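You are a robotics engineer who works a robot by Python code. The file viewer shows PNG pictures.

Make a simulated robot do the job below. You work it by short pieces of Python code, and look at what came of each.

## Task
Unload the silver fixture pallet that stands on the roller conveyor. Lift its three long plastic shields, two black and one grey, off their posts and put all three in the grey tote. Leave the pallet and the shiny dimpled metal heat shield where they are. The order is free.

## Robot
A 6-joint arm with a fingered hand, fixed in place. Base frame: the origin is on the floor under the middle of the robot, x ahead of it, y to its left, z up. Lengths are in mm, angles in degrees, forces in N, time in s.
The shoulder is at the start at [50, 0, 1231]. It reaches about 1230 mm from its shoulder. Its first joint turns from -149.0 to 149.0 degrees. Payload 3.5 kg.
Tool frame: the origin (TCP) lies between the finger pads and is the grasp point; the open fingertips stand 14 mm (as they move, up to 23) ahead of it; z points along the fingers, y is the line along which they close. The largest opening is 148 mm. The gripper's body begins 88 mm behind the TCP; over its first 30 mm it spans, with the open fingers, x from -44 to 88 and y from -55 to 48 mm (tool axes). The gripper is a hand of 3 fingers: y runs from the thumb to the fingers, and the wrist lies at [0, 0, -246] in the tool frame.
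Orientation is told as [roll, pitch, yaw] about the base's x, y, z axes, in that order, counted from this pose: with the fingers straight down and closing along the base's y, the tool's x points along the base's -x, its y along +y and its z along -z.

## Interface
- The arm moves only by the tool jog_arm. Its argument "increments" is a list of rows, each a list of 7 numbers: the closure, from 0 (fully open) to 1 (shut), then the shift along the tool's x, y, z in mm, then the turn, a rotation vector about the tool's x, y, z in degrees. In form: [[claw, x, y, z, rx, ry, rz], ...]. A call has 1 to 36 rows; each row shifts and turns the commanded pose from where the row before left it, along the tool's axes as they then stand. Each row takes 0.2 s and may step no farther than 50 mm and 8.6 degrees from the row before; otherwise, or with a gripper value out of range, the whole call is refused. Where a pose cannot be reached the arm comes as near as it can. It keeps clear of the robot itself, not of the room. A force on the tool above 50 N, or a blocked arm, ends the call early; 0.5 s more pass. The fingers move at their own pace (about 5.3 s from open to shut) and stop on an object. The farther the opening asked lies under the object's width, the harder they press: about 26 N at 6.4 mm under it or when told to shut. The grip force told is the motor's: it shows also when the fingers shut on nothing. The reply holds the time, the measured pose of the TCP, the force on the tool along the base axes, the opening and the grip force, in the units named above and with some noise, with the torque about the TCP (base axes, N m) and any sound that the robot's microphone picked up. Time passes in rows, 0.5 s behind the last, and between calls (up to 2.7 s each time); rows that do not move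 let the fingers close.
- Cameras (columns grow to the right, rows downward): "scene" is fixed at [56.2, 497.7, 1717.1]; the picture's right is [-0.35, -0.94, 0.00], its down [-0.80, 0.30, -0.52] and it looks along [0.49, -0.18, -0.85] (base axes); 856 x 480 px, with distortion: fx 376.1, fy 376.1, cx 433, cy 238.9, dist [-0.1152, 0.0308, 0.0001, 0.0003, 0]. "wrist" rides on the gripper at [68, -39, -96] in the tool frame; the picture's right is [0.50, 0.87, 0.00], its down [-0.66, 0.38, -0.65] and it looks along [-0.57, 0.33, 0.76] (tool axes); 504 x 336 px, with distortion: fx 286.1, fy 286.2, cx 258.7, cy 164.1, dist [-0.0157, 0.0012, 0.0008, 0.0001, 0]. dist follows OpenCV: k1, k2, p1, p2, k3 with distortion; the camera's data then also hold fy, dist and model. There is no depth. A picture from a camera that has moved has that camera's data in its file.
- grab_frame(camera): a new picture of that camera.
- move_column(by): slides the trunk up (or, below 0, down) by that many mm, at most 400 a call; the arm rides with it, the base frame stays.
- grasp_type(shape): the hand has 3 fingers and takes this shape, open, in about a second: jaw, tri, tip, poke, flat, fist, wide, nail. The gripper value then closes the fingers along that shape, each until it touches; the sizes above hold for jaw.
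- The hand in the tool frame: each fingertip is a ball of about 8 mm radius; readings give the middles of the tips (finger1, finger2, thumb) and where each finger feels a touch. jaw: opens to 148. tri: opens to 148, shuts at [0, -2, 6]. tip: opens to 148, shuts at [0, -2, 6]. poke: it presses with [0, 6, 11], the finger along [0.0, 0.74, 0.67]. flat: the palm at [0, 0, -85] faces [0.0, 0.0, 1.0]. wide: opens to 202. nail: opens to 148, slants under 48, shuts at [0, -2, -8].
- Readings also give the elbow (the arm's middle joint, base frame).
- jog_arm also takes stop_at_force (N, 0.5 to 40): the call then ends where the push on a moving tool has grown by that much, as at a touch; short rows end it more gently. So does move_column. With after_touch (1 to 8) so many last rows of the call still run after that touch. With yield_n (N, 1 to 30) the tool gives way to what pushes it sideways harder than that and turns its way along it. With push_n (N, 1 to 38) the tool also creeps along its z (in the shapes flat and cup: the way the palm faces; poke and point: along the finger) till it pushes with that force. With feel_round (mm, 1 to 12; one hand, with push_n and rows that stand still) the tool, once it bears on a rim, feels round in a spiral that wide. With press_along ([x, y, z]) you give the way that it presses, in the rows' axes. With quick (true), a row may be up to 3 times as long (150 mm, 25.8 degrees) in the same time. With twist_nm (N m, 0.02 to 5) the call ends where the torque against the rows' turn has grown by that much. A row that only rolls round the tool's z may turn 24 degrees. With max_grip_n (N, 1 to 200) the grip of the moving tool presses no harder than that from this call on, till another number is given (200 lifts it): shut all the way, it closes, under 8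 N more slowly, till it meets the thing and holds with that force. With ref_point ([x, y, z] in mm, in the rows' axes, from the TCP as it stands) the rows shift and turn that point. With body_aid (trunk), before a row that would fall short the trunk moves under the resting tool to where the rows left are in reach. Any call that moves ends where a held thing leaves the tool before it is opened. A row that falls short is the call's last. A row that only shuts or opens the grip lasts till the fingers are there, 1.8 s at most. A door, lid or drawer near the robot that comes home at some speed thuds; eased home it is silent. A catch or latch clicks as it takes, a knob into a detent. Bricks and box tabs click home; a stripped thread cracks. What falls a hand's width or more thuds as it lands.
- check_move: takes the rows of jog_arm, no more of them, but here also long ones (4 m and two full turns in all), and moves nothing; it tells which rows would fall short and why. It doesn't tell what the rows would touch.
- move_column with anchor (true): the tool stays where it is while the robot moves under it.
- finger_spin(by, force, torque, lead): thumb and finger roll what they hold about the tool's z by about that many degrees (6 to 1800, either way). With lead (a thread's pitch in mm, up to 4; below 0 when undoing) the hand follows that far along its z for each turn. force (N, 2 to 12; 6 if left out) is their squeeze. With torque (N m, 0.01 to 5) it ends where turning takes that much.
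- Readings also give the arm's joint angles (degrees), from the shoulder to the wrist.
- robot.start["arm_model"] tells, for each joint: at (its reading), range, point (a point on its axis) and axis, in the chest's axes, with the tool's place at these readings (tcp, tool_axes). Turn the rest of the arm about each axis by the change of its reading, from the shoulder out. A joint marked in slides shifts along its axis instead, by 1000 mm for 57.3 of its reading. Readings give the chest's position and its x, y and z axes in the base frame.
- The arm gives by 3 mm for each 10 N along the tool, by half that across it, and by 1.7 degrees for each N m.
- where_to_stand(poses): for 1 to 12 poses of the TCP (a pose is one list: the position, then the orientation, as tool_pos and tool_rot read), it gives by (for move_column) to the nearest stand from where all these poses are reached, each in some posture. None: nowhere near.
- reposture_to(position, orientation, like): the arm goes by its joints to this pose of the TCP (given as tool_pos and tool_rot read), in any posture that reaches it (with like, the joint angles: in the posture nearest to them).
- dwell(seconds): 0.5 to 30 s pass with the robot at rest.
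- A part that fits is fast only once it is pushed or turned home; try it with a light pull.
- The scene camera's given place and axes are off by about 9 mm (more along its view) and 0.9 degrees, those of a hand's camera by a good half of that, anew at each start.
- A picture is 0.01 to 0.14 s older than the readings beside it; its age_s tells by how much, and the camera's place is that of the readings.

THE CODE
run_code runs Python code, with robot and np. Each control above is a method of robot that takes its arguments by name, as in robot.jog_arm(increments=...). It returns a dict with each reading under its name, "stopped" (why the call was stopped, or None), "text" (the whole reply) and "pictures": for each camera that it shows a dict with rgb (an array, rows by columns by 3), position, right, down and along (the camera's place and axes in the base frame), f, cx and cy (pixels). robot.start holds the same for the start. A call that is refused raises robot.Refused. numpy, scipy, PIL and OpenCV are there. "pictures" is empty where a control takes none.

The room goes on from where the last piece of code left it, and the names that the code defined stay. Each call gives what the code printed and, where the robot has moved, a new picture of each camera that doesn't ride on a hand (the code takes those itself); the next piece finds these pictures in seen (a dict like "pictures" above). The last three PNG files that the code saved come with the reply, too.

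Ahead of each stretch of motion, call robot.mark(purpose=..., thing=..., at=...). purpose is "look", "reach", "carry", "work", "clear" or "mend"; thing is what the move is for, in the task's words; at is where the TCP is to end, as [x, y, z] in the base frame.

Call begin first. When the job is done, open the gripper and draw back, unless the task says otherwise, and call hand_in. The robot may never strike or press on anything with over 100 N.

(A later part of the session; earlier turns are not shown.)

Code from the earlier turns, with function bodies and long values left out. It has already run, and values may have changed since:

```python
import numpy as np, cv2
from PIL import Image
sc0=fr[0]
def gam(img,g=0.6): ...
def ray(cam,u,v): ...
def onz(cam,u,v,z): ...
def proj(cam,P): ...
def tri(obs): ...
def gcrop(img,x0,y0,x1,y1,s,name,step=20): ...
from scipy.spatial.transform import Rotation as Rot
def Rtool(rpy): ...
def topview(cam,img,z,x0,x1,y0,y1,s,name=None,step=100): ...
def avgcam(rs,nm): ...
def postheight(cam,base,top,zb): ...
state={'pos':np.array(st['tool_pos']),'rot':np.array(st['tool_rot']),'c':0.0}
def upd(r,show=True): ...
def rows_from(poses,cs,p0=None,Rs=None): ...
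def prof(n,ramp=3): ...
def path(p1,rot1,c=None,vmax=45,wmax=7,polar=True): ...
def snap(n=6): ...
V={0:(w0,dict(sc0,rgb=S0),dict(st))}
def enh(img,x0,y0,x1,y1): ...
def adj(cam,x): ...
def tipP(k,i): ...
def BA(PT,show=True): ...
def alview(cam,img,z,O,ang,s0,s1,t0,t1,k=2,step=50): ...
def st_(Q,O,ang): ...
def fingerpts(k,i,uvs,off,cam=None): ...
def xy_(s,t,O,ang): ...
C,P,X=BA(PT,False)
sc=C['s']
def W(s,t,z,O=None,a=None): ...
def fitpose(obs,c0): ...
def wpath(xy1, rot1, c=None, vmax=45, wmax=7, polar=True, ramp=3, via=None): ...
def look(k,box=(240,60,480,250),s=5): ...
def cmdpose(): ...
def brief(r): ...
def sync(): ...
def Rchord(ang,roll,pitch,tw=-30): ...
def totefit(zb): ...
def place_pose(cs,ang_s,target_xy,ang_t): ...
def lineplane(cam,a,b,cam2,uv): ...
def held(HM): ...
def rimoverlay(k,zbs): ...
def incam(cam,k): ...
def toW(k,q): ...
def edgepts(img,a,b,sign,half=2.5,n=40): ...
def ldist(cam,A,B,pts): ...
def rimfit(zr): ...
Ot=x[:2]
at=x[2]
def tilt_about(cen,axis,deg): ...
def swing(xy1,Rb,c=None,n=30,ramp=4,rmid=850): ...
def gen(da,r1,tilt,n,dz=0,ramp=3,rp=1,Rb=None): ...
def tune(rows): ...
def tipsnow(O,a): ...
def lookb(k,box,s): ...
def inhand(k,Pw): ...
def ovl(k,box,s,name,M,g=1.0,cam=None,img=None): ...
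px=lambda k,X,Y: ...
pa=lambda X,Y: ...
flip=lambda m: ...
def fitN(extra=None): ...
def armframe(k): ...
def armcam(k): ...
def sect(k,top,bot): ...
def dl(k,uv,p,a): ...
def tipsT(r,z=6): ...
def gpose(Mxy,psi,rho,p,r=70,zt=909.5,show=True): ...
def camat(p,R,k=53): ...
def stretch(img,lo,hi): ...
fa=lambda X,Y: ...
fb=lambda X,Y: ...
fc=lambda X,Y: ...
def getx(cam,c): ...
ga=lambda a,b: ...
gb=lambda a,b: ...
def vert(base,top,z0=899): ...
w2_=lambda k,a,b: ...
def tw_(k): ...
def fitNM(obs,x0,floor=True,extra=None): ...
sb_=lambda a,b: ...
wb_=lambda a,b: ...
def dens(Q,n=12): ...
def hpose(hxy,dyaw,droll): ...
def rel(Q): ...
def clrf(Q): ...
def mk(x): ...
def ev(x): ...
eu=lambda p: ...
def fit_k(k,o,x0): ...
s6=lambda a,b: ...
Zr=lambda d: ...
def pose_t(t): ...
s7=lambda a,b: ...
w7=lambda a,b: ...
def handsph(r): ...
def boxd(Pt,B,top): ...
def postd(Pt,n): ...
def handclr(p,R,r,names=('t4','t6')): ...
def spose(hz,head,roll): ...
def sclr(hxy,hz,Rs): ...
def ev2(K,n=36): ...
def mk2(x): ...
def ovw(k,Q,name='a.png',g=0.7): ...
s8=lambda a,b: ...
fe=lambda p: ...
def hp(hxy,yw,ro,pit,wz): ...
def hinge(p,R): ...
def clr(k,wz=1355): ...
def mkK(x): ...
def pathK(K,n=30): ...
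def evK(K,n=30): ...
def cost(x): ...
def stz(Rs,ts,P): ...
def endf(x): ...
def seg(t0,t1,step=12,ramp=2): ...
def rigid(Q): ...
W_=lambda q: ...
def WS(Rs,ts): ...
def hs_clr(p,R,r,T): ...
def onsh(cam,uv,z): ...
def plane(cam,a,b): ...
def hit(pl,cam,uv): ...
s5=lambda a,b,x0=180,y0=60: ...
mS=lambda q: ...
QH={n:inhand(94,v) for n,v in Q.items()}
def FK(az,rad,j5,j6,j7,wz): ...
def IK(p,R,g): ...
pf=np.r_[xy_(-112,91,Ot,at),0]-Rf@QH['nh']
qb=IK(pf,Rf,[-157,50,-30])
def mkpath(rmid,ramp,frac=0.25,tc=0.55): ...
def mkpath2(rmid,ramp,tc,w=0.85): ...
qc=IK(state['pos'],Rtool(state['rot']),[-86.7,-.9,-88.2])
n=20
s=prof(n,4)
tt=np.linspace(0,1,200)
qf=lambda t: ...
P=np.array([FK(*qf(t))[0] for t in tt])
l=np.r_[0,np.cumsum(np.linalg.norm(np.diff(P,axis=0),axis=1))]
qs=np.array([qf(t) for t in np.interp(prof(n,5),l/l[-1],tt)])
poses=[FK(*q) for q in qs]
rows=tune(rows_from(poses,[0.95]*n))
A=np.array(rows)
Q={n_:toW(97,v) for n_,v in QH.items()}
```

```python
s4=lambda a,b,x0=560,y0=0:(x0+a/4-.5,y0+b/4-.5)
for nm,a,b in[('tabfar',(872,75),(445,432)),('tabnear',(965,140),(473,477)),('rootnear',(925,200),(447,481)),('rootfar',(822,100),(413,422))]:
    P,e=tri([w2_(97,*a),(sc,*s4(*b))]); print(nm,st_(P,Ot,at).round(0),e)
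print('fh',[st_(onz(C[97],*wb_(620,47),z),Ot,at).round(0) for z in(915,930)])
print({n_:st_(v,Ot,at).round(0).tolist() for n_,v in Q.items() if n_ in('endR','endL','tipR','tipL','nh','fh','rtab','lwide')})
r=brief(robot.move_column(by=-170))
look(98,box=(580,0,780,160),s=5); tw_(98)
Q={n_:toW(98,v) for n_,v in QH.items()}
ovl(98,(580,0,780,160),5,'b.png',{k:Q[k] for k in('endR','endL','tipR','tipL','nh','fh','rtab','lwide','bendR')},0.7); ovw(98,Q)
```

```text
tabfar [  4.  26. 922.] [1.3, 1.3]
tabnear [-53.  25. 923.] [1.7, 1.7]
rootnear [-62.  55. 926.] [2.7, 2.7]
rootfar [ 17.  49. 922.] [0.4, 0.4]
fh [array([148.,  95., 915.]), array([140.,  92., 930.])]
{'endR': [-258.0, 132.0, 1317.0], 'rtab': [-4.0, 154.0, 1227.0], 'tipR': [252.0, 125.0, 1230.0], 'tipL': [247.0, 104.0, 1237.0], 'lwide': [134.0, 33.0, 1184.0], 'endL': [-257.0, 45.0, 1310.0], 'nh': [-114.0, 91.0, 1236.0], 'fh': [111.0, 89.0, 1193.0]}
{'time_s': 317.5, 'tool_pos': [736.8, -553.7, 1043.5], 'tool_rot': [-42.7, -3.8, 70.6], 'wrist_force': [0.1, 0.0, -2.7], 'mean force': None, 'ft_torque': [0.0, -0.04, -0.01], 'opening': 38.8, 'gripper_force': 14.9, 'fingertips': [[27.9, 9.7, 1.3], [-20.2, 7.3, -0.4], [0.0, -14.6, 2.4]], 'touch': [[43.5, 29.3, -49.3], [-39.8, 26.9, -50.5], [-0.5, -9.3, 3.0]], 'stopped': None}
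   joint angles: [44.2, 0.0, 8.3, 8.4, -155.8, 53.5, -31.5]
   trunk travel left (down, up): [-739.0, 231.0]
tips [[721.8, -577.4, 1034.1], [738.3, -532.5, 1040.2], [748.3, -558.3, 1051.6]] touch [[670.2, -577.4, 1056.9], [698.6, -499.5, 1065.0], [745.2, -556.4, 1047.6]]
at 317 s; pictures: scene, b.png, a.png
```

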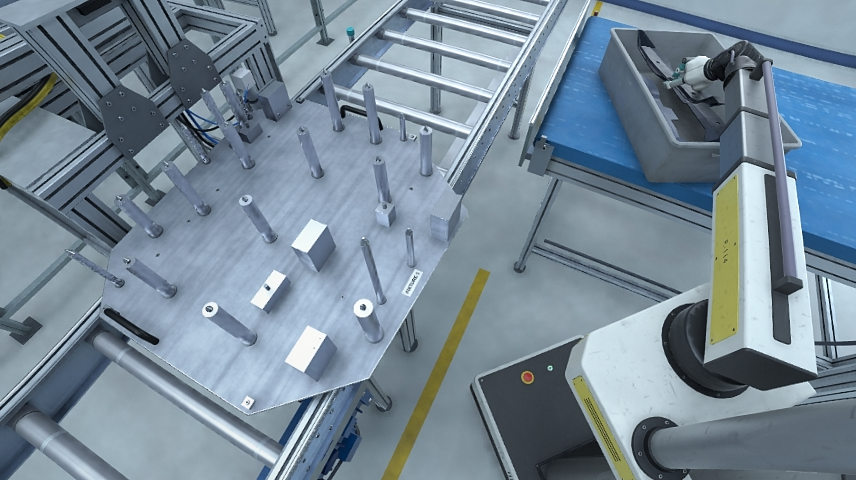

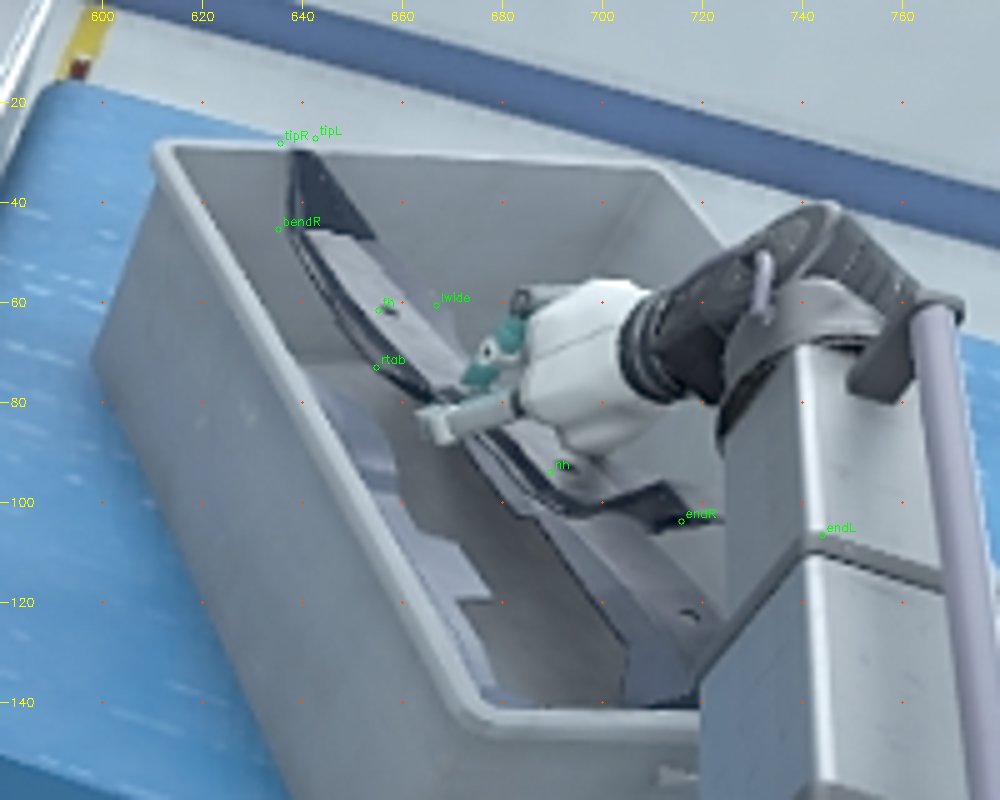

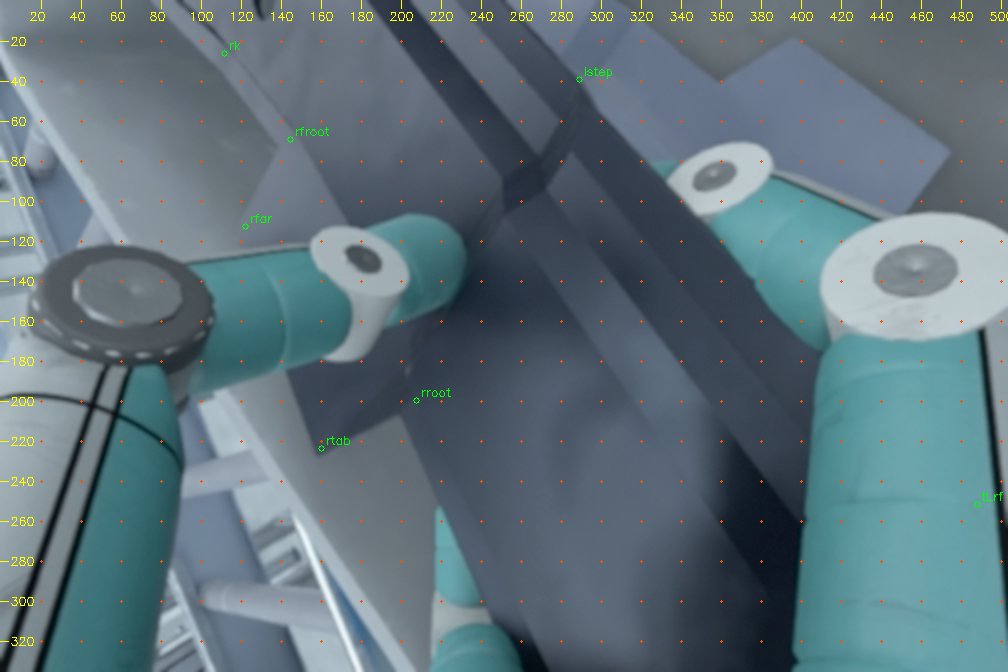

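```python
r=brief(robot.move_column(by=-83,stop_at_force=2.5))
look(99,box=(580,10,780,170),s=5); tw_(99)
Q={n_:toW(99,v) for n_,v in QH.items()}
print({n_:st_(v,Ot,at).round(0).tolist() for n_,v in Q.items()})
for rr in(25,45,55,62):
    S,tag=handsph(rr); Pt=np.array([st_(toW(99,q),Ot,at) for q in S[:,:3]]); 
    print(rr,[(t,(lambda i:(Pt[tag==t][i]-[0,0,S[tag==t][i,3]]).round(0).tolist())((Pt[tag==t][:,2]-S[tag==t][:,3]).argmin())) for t in('f1','f2')])
for nm,a,b in[('tabfar',(872,75),(797,38)),('tabnear',(965,140),(951,152)),('rootfar',(822,100),(720,81))]:
    P,e=tri([w2_(97,*a),w2_(98,*b)]); print(nm,st_(P,Ot,at).round(0),e)
```

```text
{'time_s': 323.5, 'tool_pos': [734.8, -553.7, 961.4], 'tool_rot': [-42.5, -3.8, 70.7], 'wrist_force': [-0.1, -0.3, -2.5], 'mean force': None, 'ft_torque': [-0.02, -0.01, 0.0], 'opening': 38.8, 'gripper_force': 14.7, 'fingertips': [[27.6, 9.9, 1.8], [-21.5, 6.1, 0.0], [0.0, -14.6, 2.4]], 'touch': [[43.3, 29.1, -48.5], [-40.4, 27.4, -49.8], [0.2, -8.9, 2.7]], 'stopped': None}
   joint angles: [44.2, 0.0, 8.3, 8.4, -156.0, 53.7, -31.4]
   trunk travel left (down, up): [-656.0, 314.0]
tips [[720.1, -577.2, 951.6], [737.7, -531.7, 958.7], [746.3, -558.3, 969.5]] touch [[669.0, -577.6, 974.6], [696.9, -499.0, 982.2], [742.6, -556.9, 965.4]]
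{'endR': [-258.0, 130.0, 1064.0], 'cornerR': [-226.0, 132.0, 1061.0], 'bend2R': [-174.0, 126.0, 1000.0], 'bend1R': [-134.0, 126.0, 984.0], 'rroot': [-14.0, 126.0, 961.0], 'rtab': [-4.0, 153.0, 974.0], 'rfar': [75.0, 148.0, 955.0], 'rfroot': [86.0, 123.0, 938.0], 'rk': [136.0, 123.0, 935.0], 'bendR': [203.0, 128.0, 941.0], 'tipR': [252.0, 124.0, 976.0], 'tipL': [248.0, 103.0, 983.0], 'bendLc': [205.0, 55.0, 940.0], 'lwide': [135.0, 32.0, 930.0], 'lkink': [86.0, 43.0, 933.0], 'lstep': [-3.0, 46.0, 949.0], 'tLrf': [-87.0, 46.0, 970.0], 'tLf': [-132.0, 12.0, 985.0], 'tLn': [-166.0, 11.0, 996.0], 'tLrn': [-175.0, 48.0, 997.0], 'cornerL': [-225.0, 44.0, 1054.0], 'endL': [-256.0, 44.0, 1057.0], 'nh': [-113.0, 90.0, 983.0], 'fh': [111.0, 88.0, 939.0]}
25 [('f1', [-28.0, 63.0, 937.0]), ('f2', [-27.0, 113.0, 941.0])]
45 [('f1', [-36.0, 46.0, 929.0]), ('f2', [-34.0, 131.0, 935.0])]
55 [('f1', [-39.0, 38.0, 925.0]), ('f2', [-37.0, 140.0, 932.0])]
62 [('f1', [-42.0, 32.0, 923.0]), ('f2', [-40.0, 146.0, 930.0])]
tabfar [  9.  27. 901.] [0.4, 0.4]
tabnear [-53.  25. 982.] [0.9, 0.9]
rootfar [ 19.  51. 909.] [0.5, 0.5]
at 323 s; pictures: scene, a.png, b.png
```

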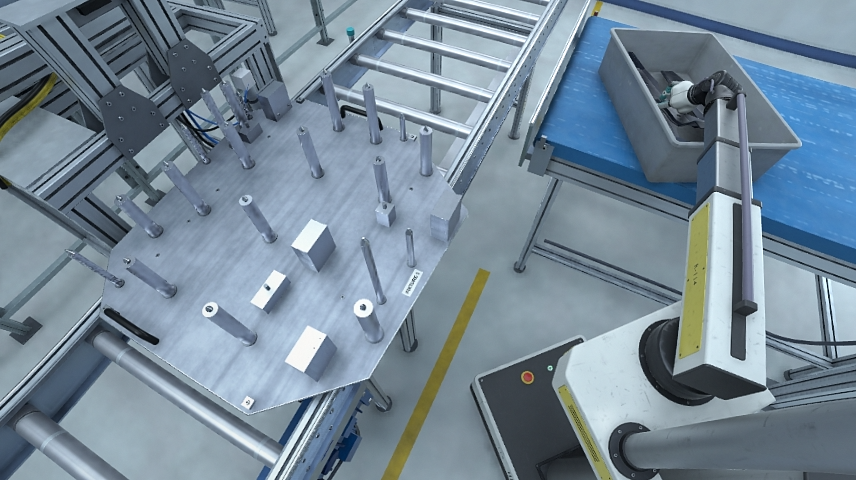

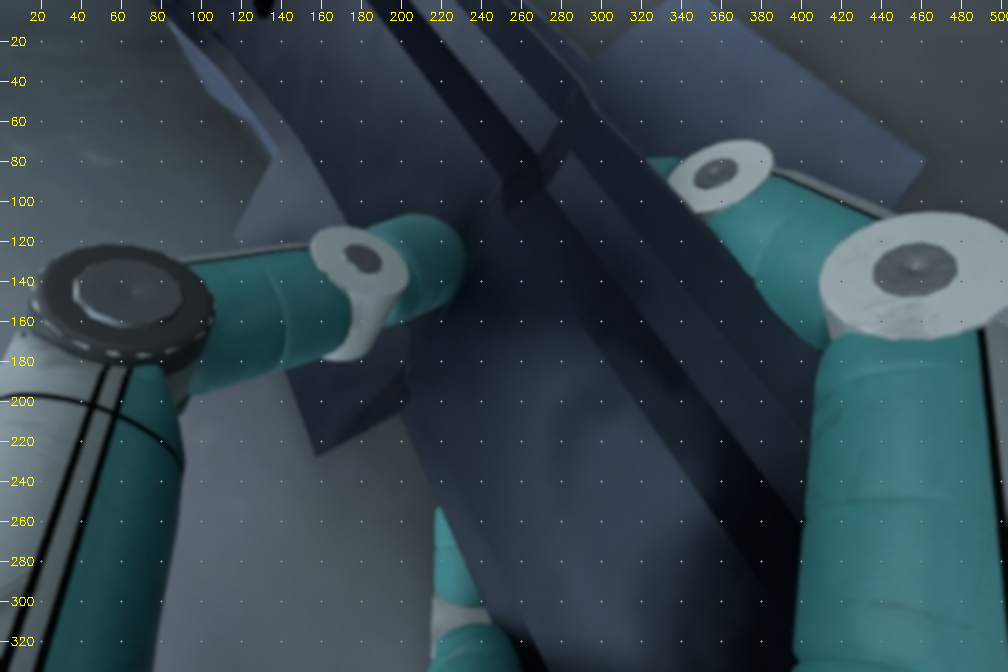

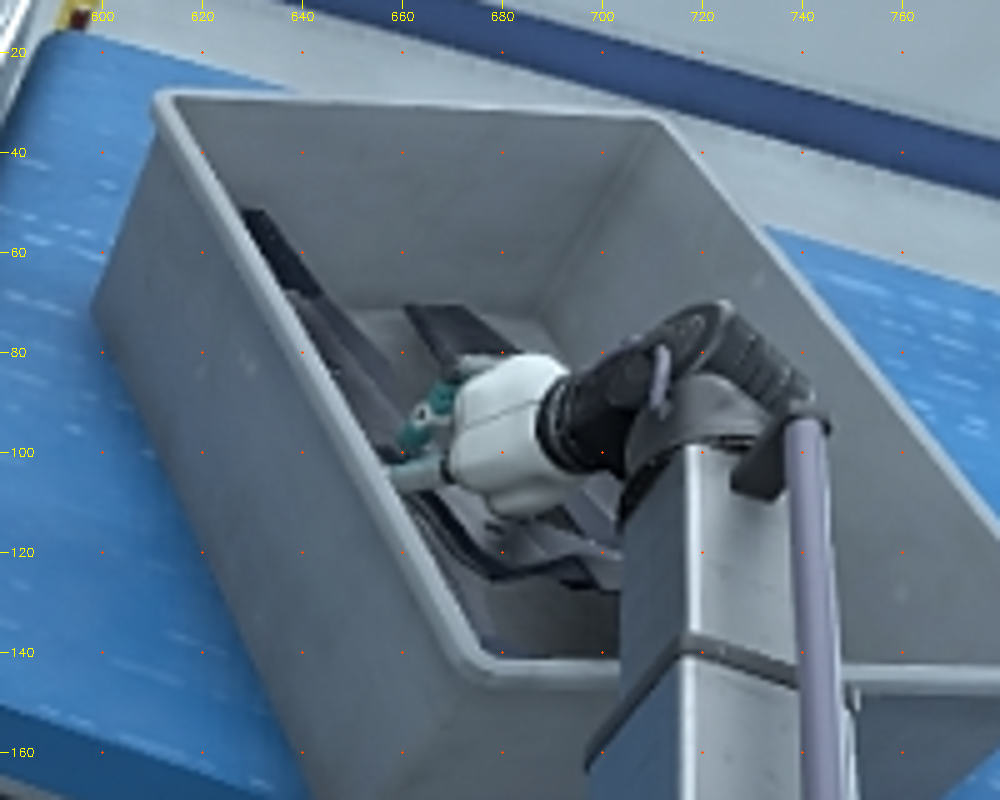

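```python
P,e=tri([w2_(97,822,100),w2_(98,720,81),w2_(99,592,61)]); print(st_(P,Ot,at).round(0),e)
P,e=tri([w2_(98,720,81),w2_(99,592,61)]); print(st_(P,Ot,at).round(0),e)
for z in(900,910,920): print(z,[st_(onz(C[k],*wb_(*uv),z),Ot,at).round(0)[:2].tolist() for k,uv in[(97,(872,75)),(98,(797,38)),(99,(697,-10))]],[st_(onz(C[k],*wb_(*uv),z),Ot,at).round(0)[:2].tolist() for k,uv in[(97,(965,140)),(98,(951,152)),(99,(928,160))]])
gcrop((255*(V[99][0]['rgb']/255.)**0.5).astype(np.uint8),0,0,504,200,2,'a.png',20)
```

```text
[ 17.  50. 916.] [0.7, 0.8, 0.3]
[ 15.  49. 920.] [0.1, 0.1]
900 [[9.0, 27.0], [9.0, 28.0], [12.0, 27.0]] [[-51.0, 26.0], [-53.0, 28.0], [-52.0, 27.0]]
910 [[7.0, 27.0], [6.0, 27.0], [7.0, 27.0]] [[-51.0, 26.0], [-53.0, 28.0], [-52.0, 27.0]]
920 [[6.0, 26.0], [3.0, 27.0], [2.0, 26.0]] [[-52.0, 26.0], [-53.0, 27.0], [-52.0, 26.0]]
at 323 s; pictures: a.png
```

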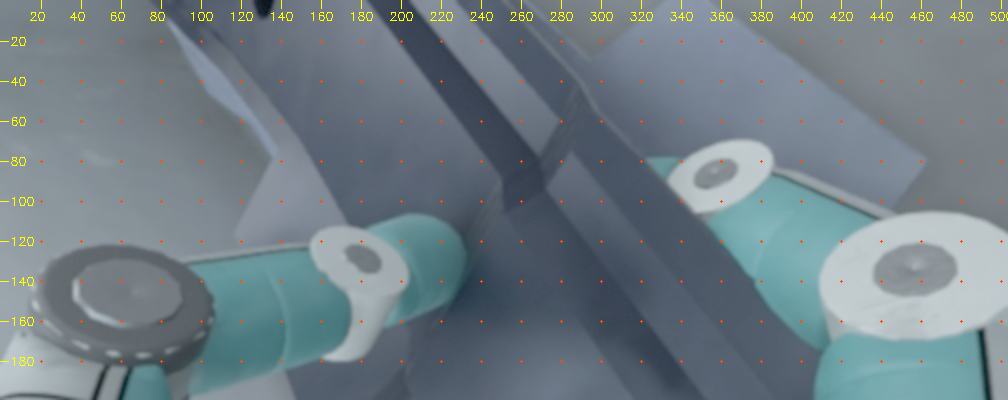

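```python
robot.mark(purpose="clear",thing="narrow black plastic shield",at=[735,-553,1210])
r=brief(robot.jog_arm(increments=[[0.44,0,0,0,0,0,0]])); state['c']=0.44
look(100,box=(580,10,780,170),s=5); tw_(100)
ovw(100,Q,g=0.55)
```

```text
{'time_s': 325.8, 'tool_pos': [733.9, -559.8, 960.4], 'tool_rot': [-42.8, -4.3, 70.5], 'wrist_force': [-1.5, -11.5, 11.7], 'mean force': [-0.21, -3.49, 2.6], 'ft_torque': [0.44, -0.02, 0.02], 'opening': 120.7, 'gripper_force': 0.1, 'fingertips': [[61.5, 35.6, 6.1], [-58.9, 31.4, 6.7], [0.0, -65.3, 5.8]], 'touch': [None, [-63.4, 36.2, 11.3], None], 'stopped': None}
   joint angles: [44.5, 0.0, 8.4, 8.4, -155.3, 53.7, -31.5]
   trunk travel left (down, up): [-656.0, 314.0]
tips [[693.4, -608.2, 927.2], [736.7, -496.4, 938.6], [781.8, -579.9, 1000.4]] touch [None, [738.0, -491.6, 932.4], None]
at 326 s; pictures: scene, b.png, a.png
```

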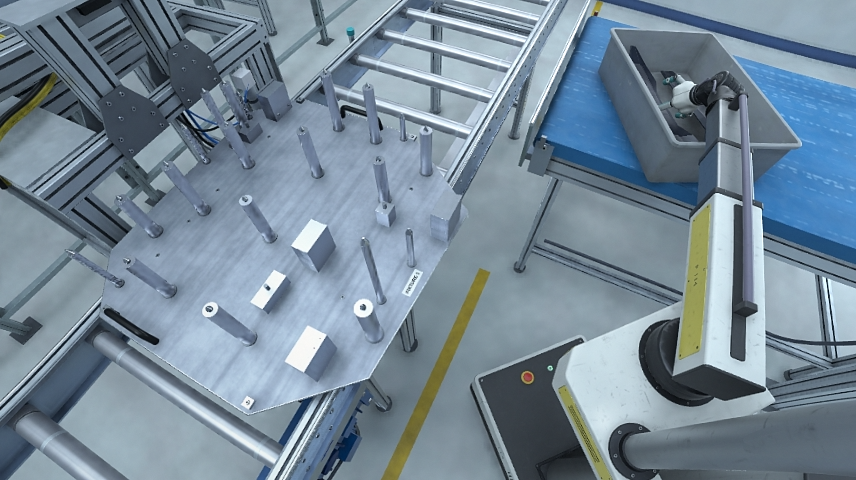

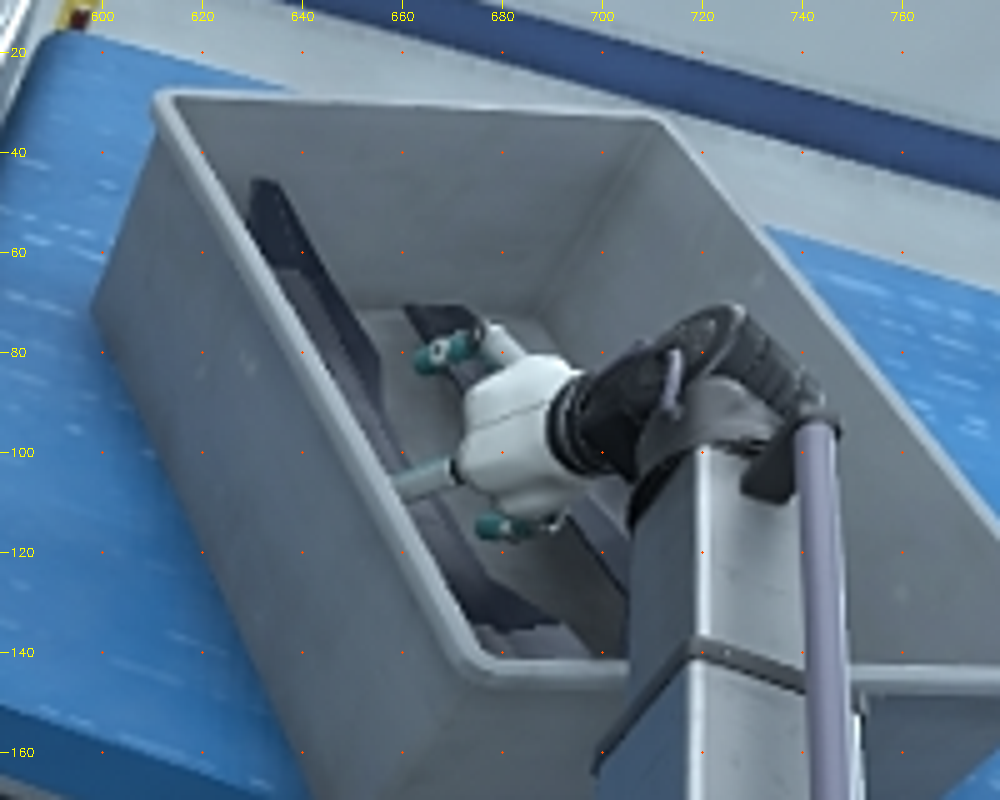

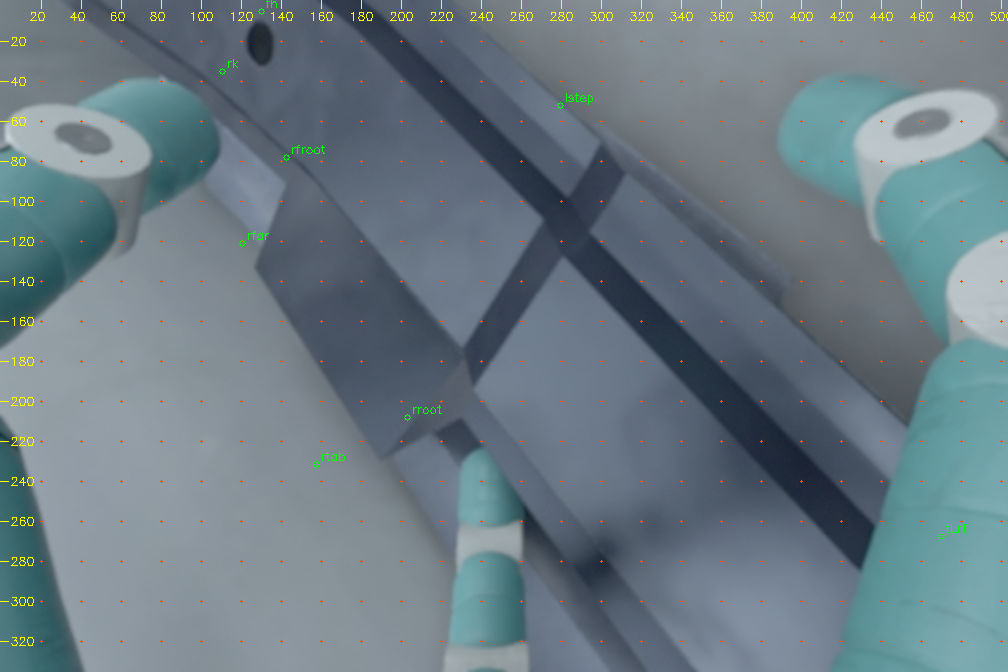

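```python
r=brief(robot.move_column(by=250))
look(101,box=(580,10,820,200),s=5); tw_(101)
ovw(101,{},g=0.7)
a0=sc0['rgb'] if 'rgb' in sc0 else robot.start['pictures']['scene']['rgb']
Image.fromarray(np.vstack([a0,V[101][1]['rgb']]).astype(np.uint8)).resize((1284,1440)).save('c.png')
```

```text
{'time_s': 329.3, 'tool_pos': [735.7, -553.6, 1210.1], 'tool_rot': [-42.5, -3.9, 70.7], 'wrist_force': [0.8, 0.6, 0.1], 'mean force': None, 'ft_torque': [0.01, 0.02, -0.02], 'opening': 113.3, 'gripper_force': 0.1, 'fingertips': [[56.0, 31.4, 6.1], [-55.9, 31.9, 5.8], [0.4, -63.9, 6.1]], 'touch': None, 'stopped': None}
   joint angles: [44.2, 0.0, 8.4, 8.4, -155.8, 53.7, -31.5]
   trunk travel left (down, up): [-906.0, 64.0]
tips [[699.9, -598.4, 1180.6], [736.2, -492.8, 1188.1], [783.1, -573.4, 1248.7]] touch []
at 329 s; pictures: scene, b.png, a.png, c.png
```

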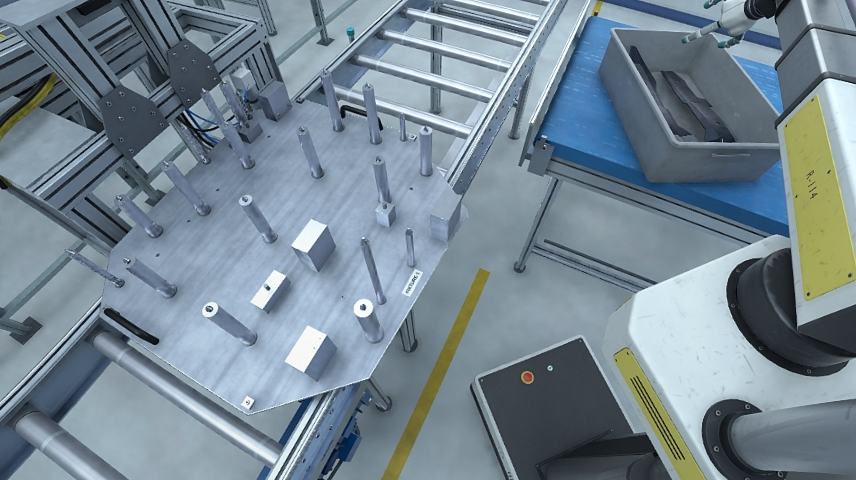

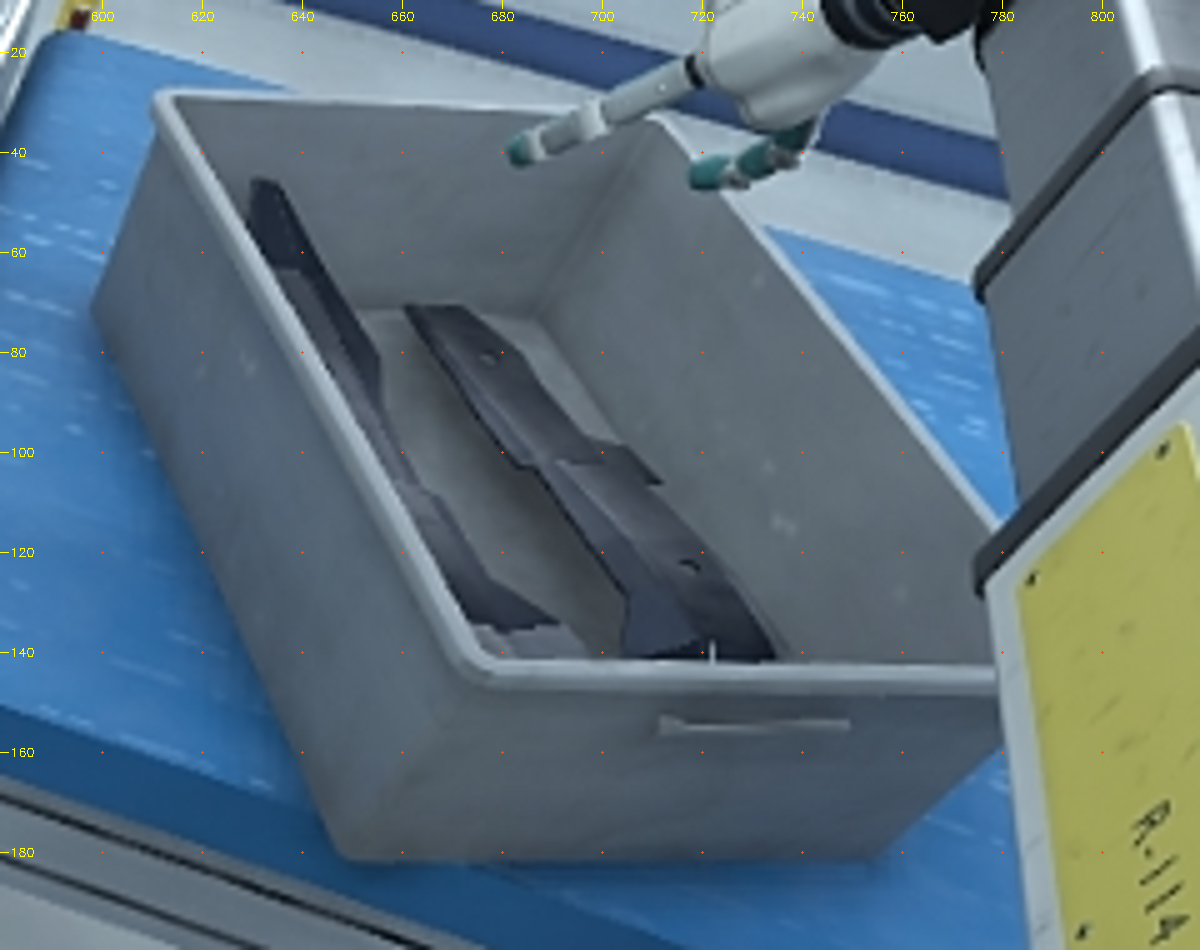

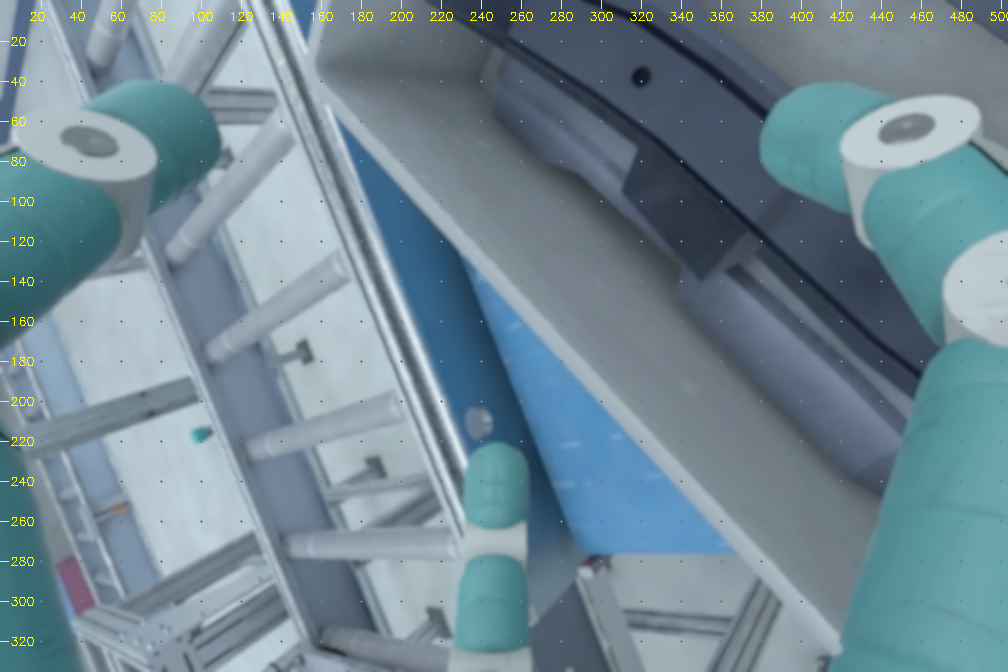

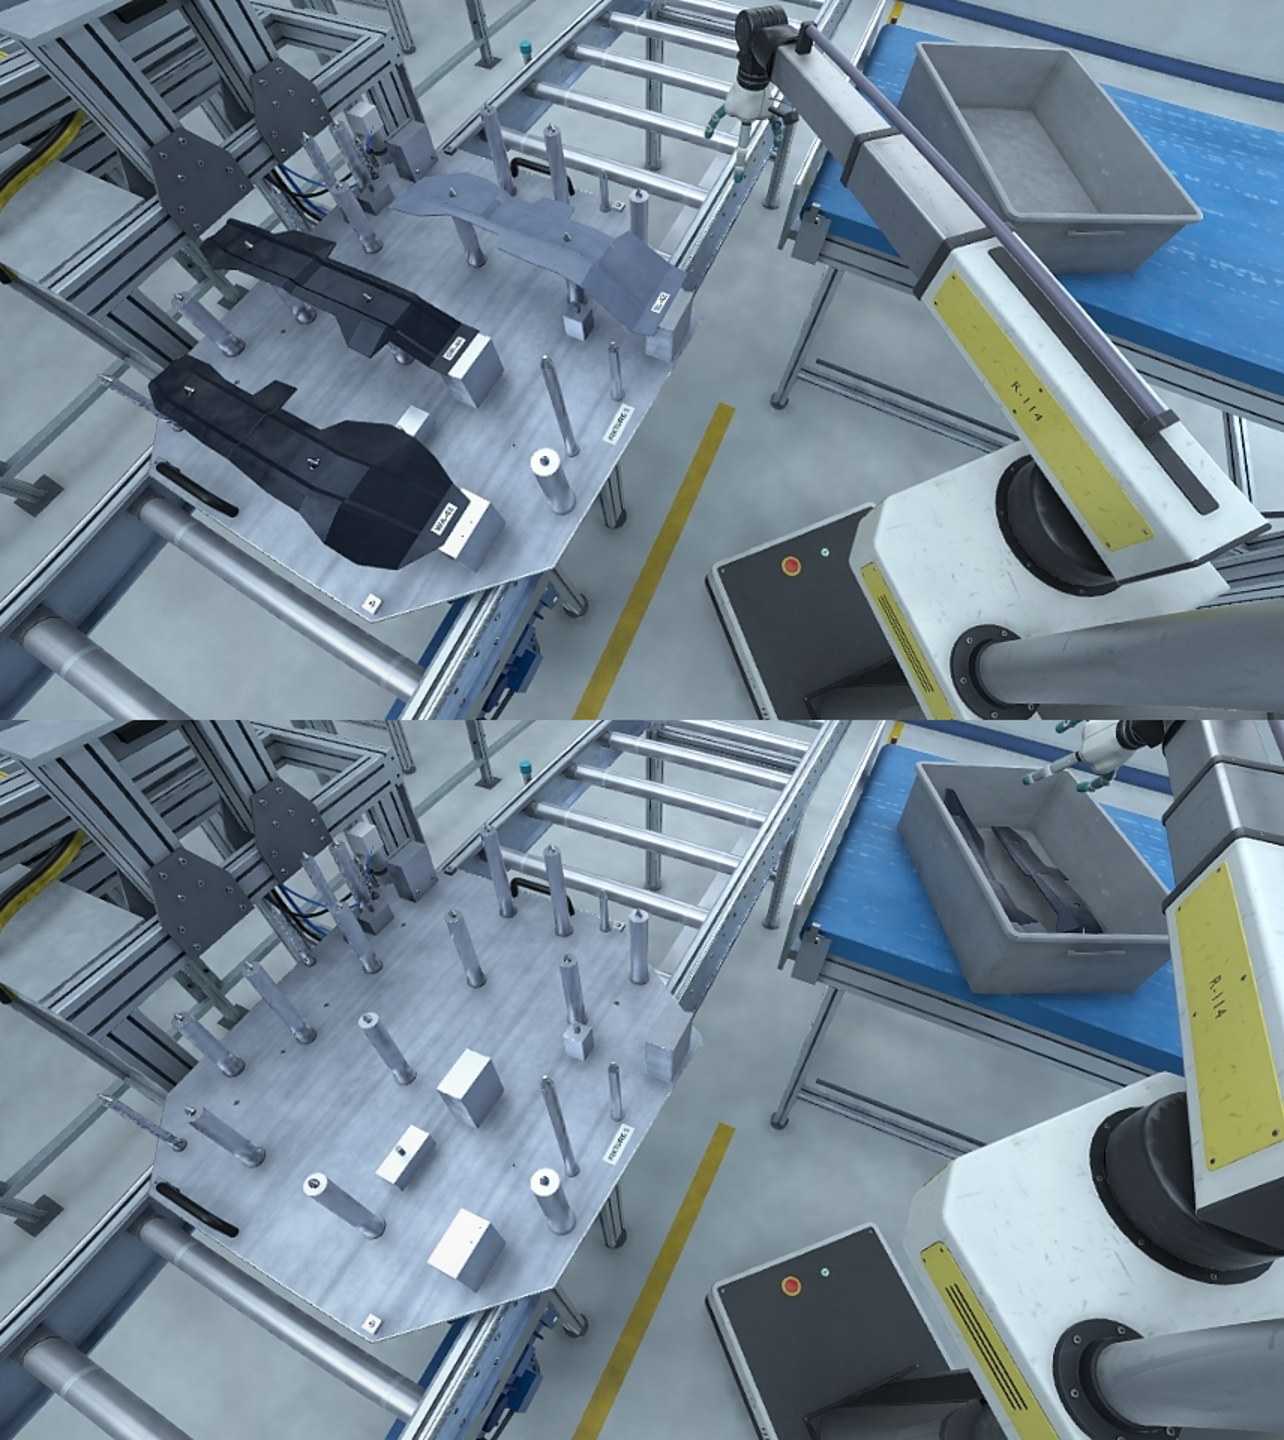

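```python
s5=lambda a,b,x0=580,y0=10:(x0+a/5-.5,y0+b/5-.5)
obs=[('tipR',sc,s5(251,179),2),('tipL',sc,s5(277,179),2),('lwide',sc,s5(381,358),2),('tLn',sc,s5(560,622),3),
     ('fh',C[101],wb_(641,76),1),('rfroot',C[101],wb_(637,147),1),('rfar',C[101],wb_(622,189),1),('rtab',C[101],wb_(700,283),1),
     ('fh',C[100],wb_(260,43),3),('rfar',C[100],wb_(254,267),3),('rtab',C[100],wb_(384,460),3),('rroot',C[100],wb_(461,419),3)]
Rq,tq=rigid(Q); c0_=(Q['cornerL']+Q['cornerR'])/2
QF=fitNM(obs,np.r_[c0_,Rot.from_matrix(Rq).as_rotvec(degrees=True)],floor=False)
E_=np.array([st_(v,Ot,at) for v in QF.values()]); print('s,t,z range',E_.min(0).round(),E_.max(0).round())
g=lambda im:cv2.cvtColor(im.astype(np.uint8),cv2.COLOR_RGB2GRAY)
now=robot.grab_frame(camera='scene')['pictures']['scene']['rgb']
for nm,(x0_,y0_,x1_,y1_) in{'tote corner':(604,22,626,40),'tote handle':(705,146,755,162),'pallet handle':(100,303,165,348),'pallet label':(398,266,426,300)}.items():
    m=cv2.matchTemplate(g(now)[y0_-8:y1_+8,x0_-8:x1_+8],g(a0)[y0_:y1_,x0_:x1_],cv2.TM_CCOEFF_NORMED); print(nm,np.array(np.unravel_index(m.argmax(),m.shape))-8,round(float(m.max()),2))
```

```text
[ 528.4 -465.7  991.4    4.2    0.7  -17.5] [-0.3 -0.   0.5 -0.2 -0.5 -0.1  1.1  2.3 -0.4 -0.2  0.4 -0.6 -0.7  0.8  0.1  0.7  0.2 -0.4  1.3 -0.4 -0.8  0.4  0.3 -0.5]
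yaw,pitch,roll [-17.4   1.3   4. ]
s,t,z range [-275.   28.  927.] [ 242.  165. 1008.]
tote corner [0 0] 1.0
tote handle [0 0] 0.96
pallet handle [0 0] 0.88
pallet label [0 0] 1.0
at 329 s; pictures: none, as the robot has not moved
```

Request:
hand_in()

```text
Handed in.
```

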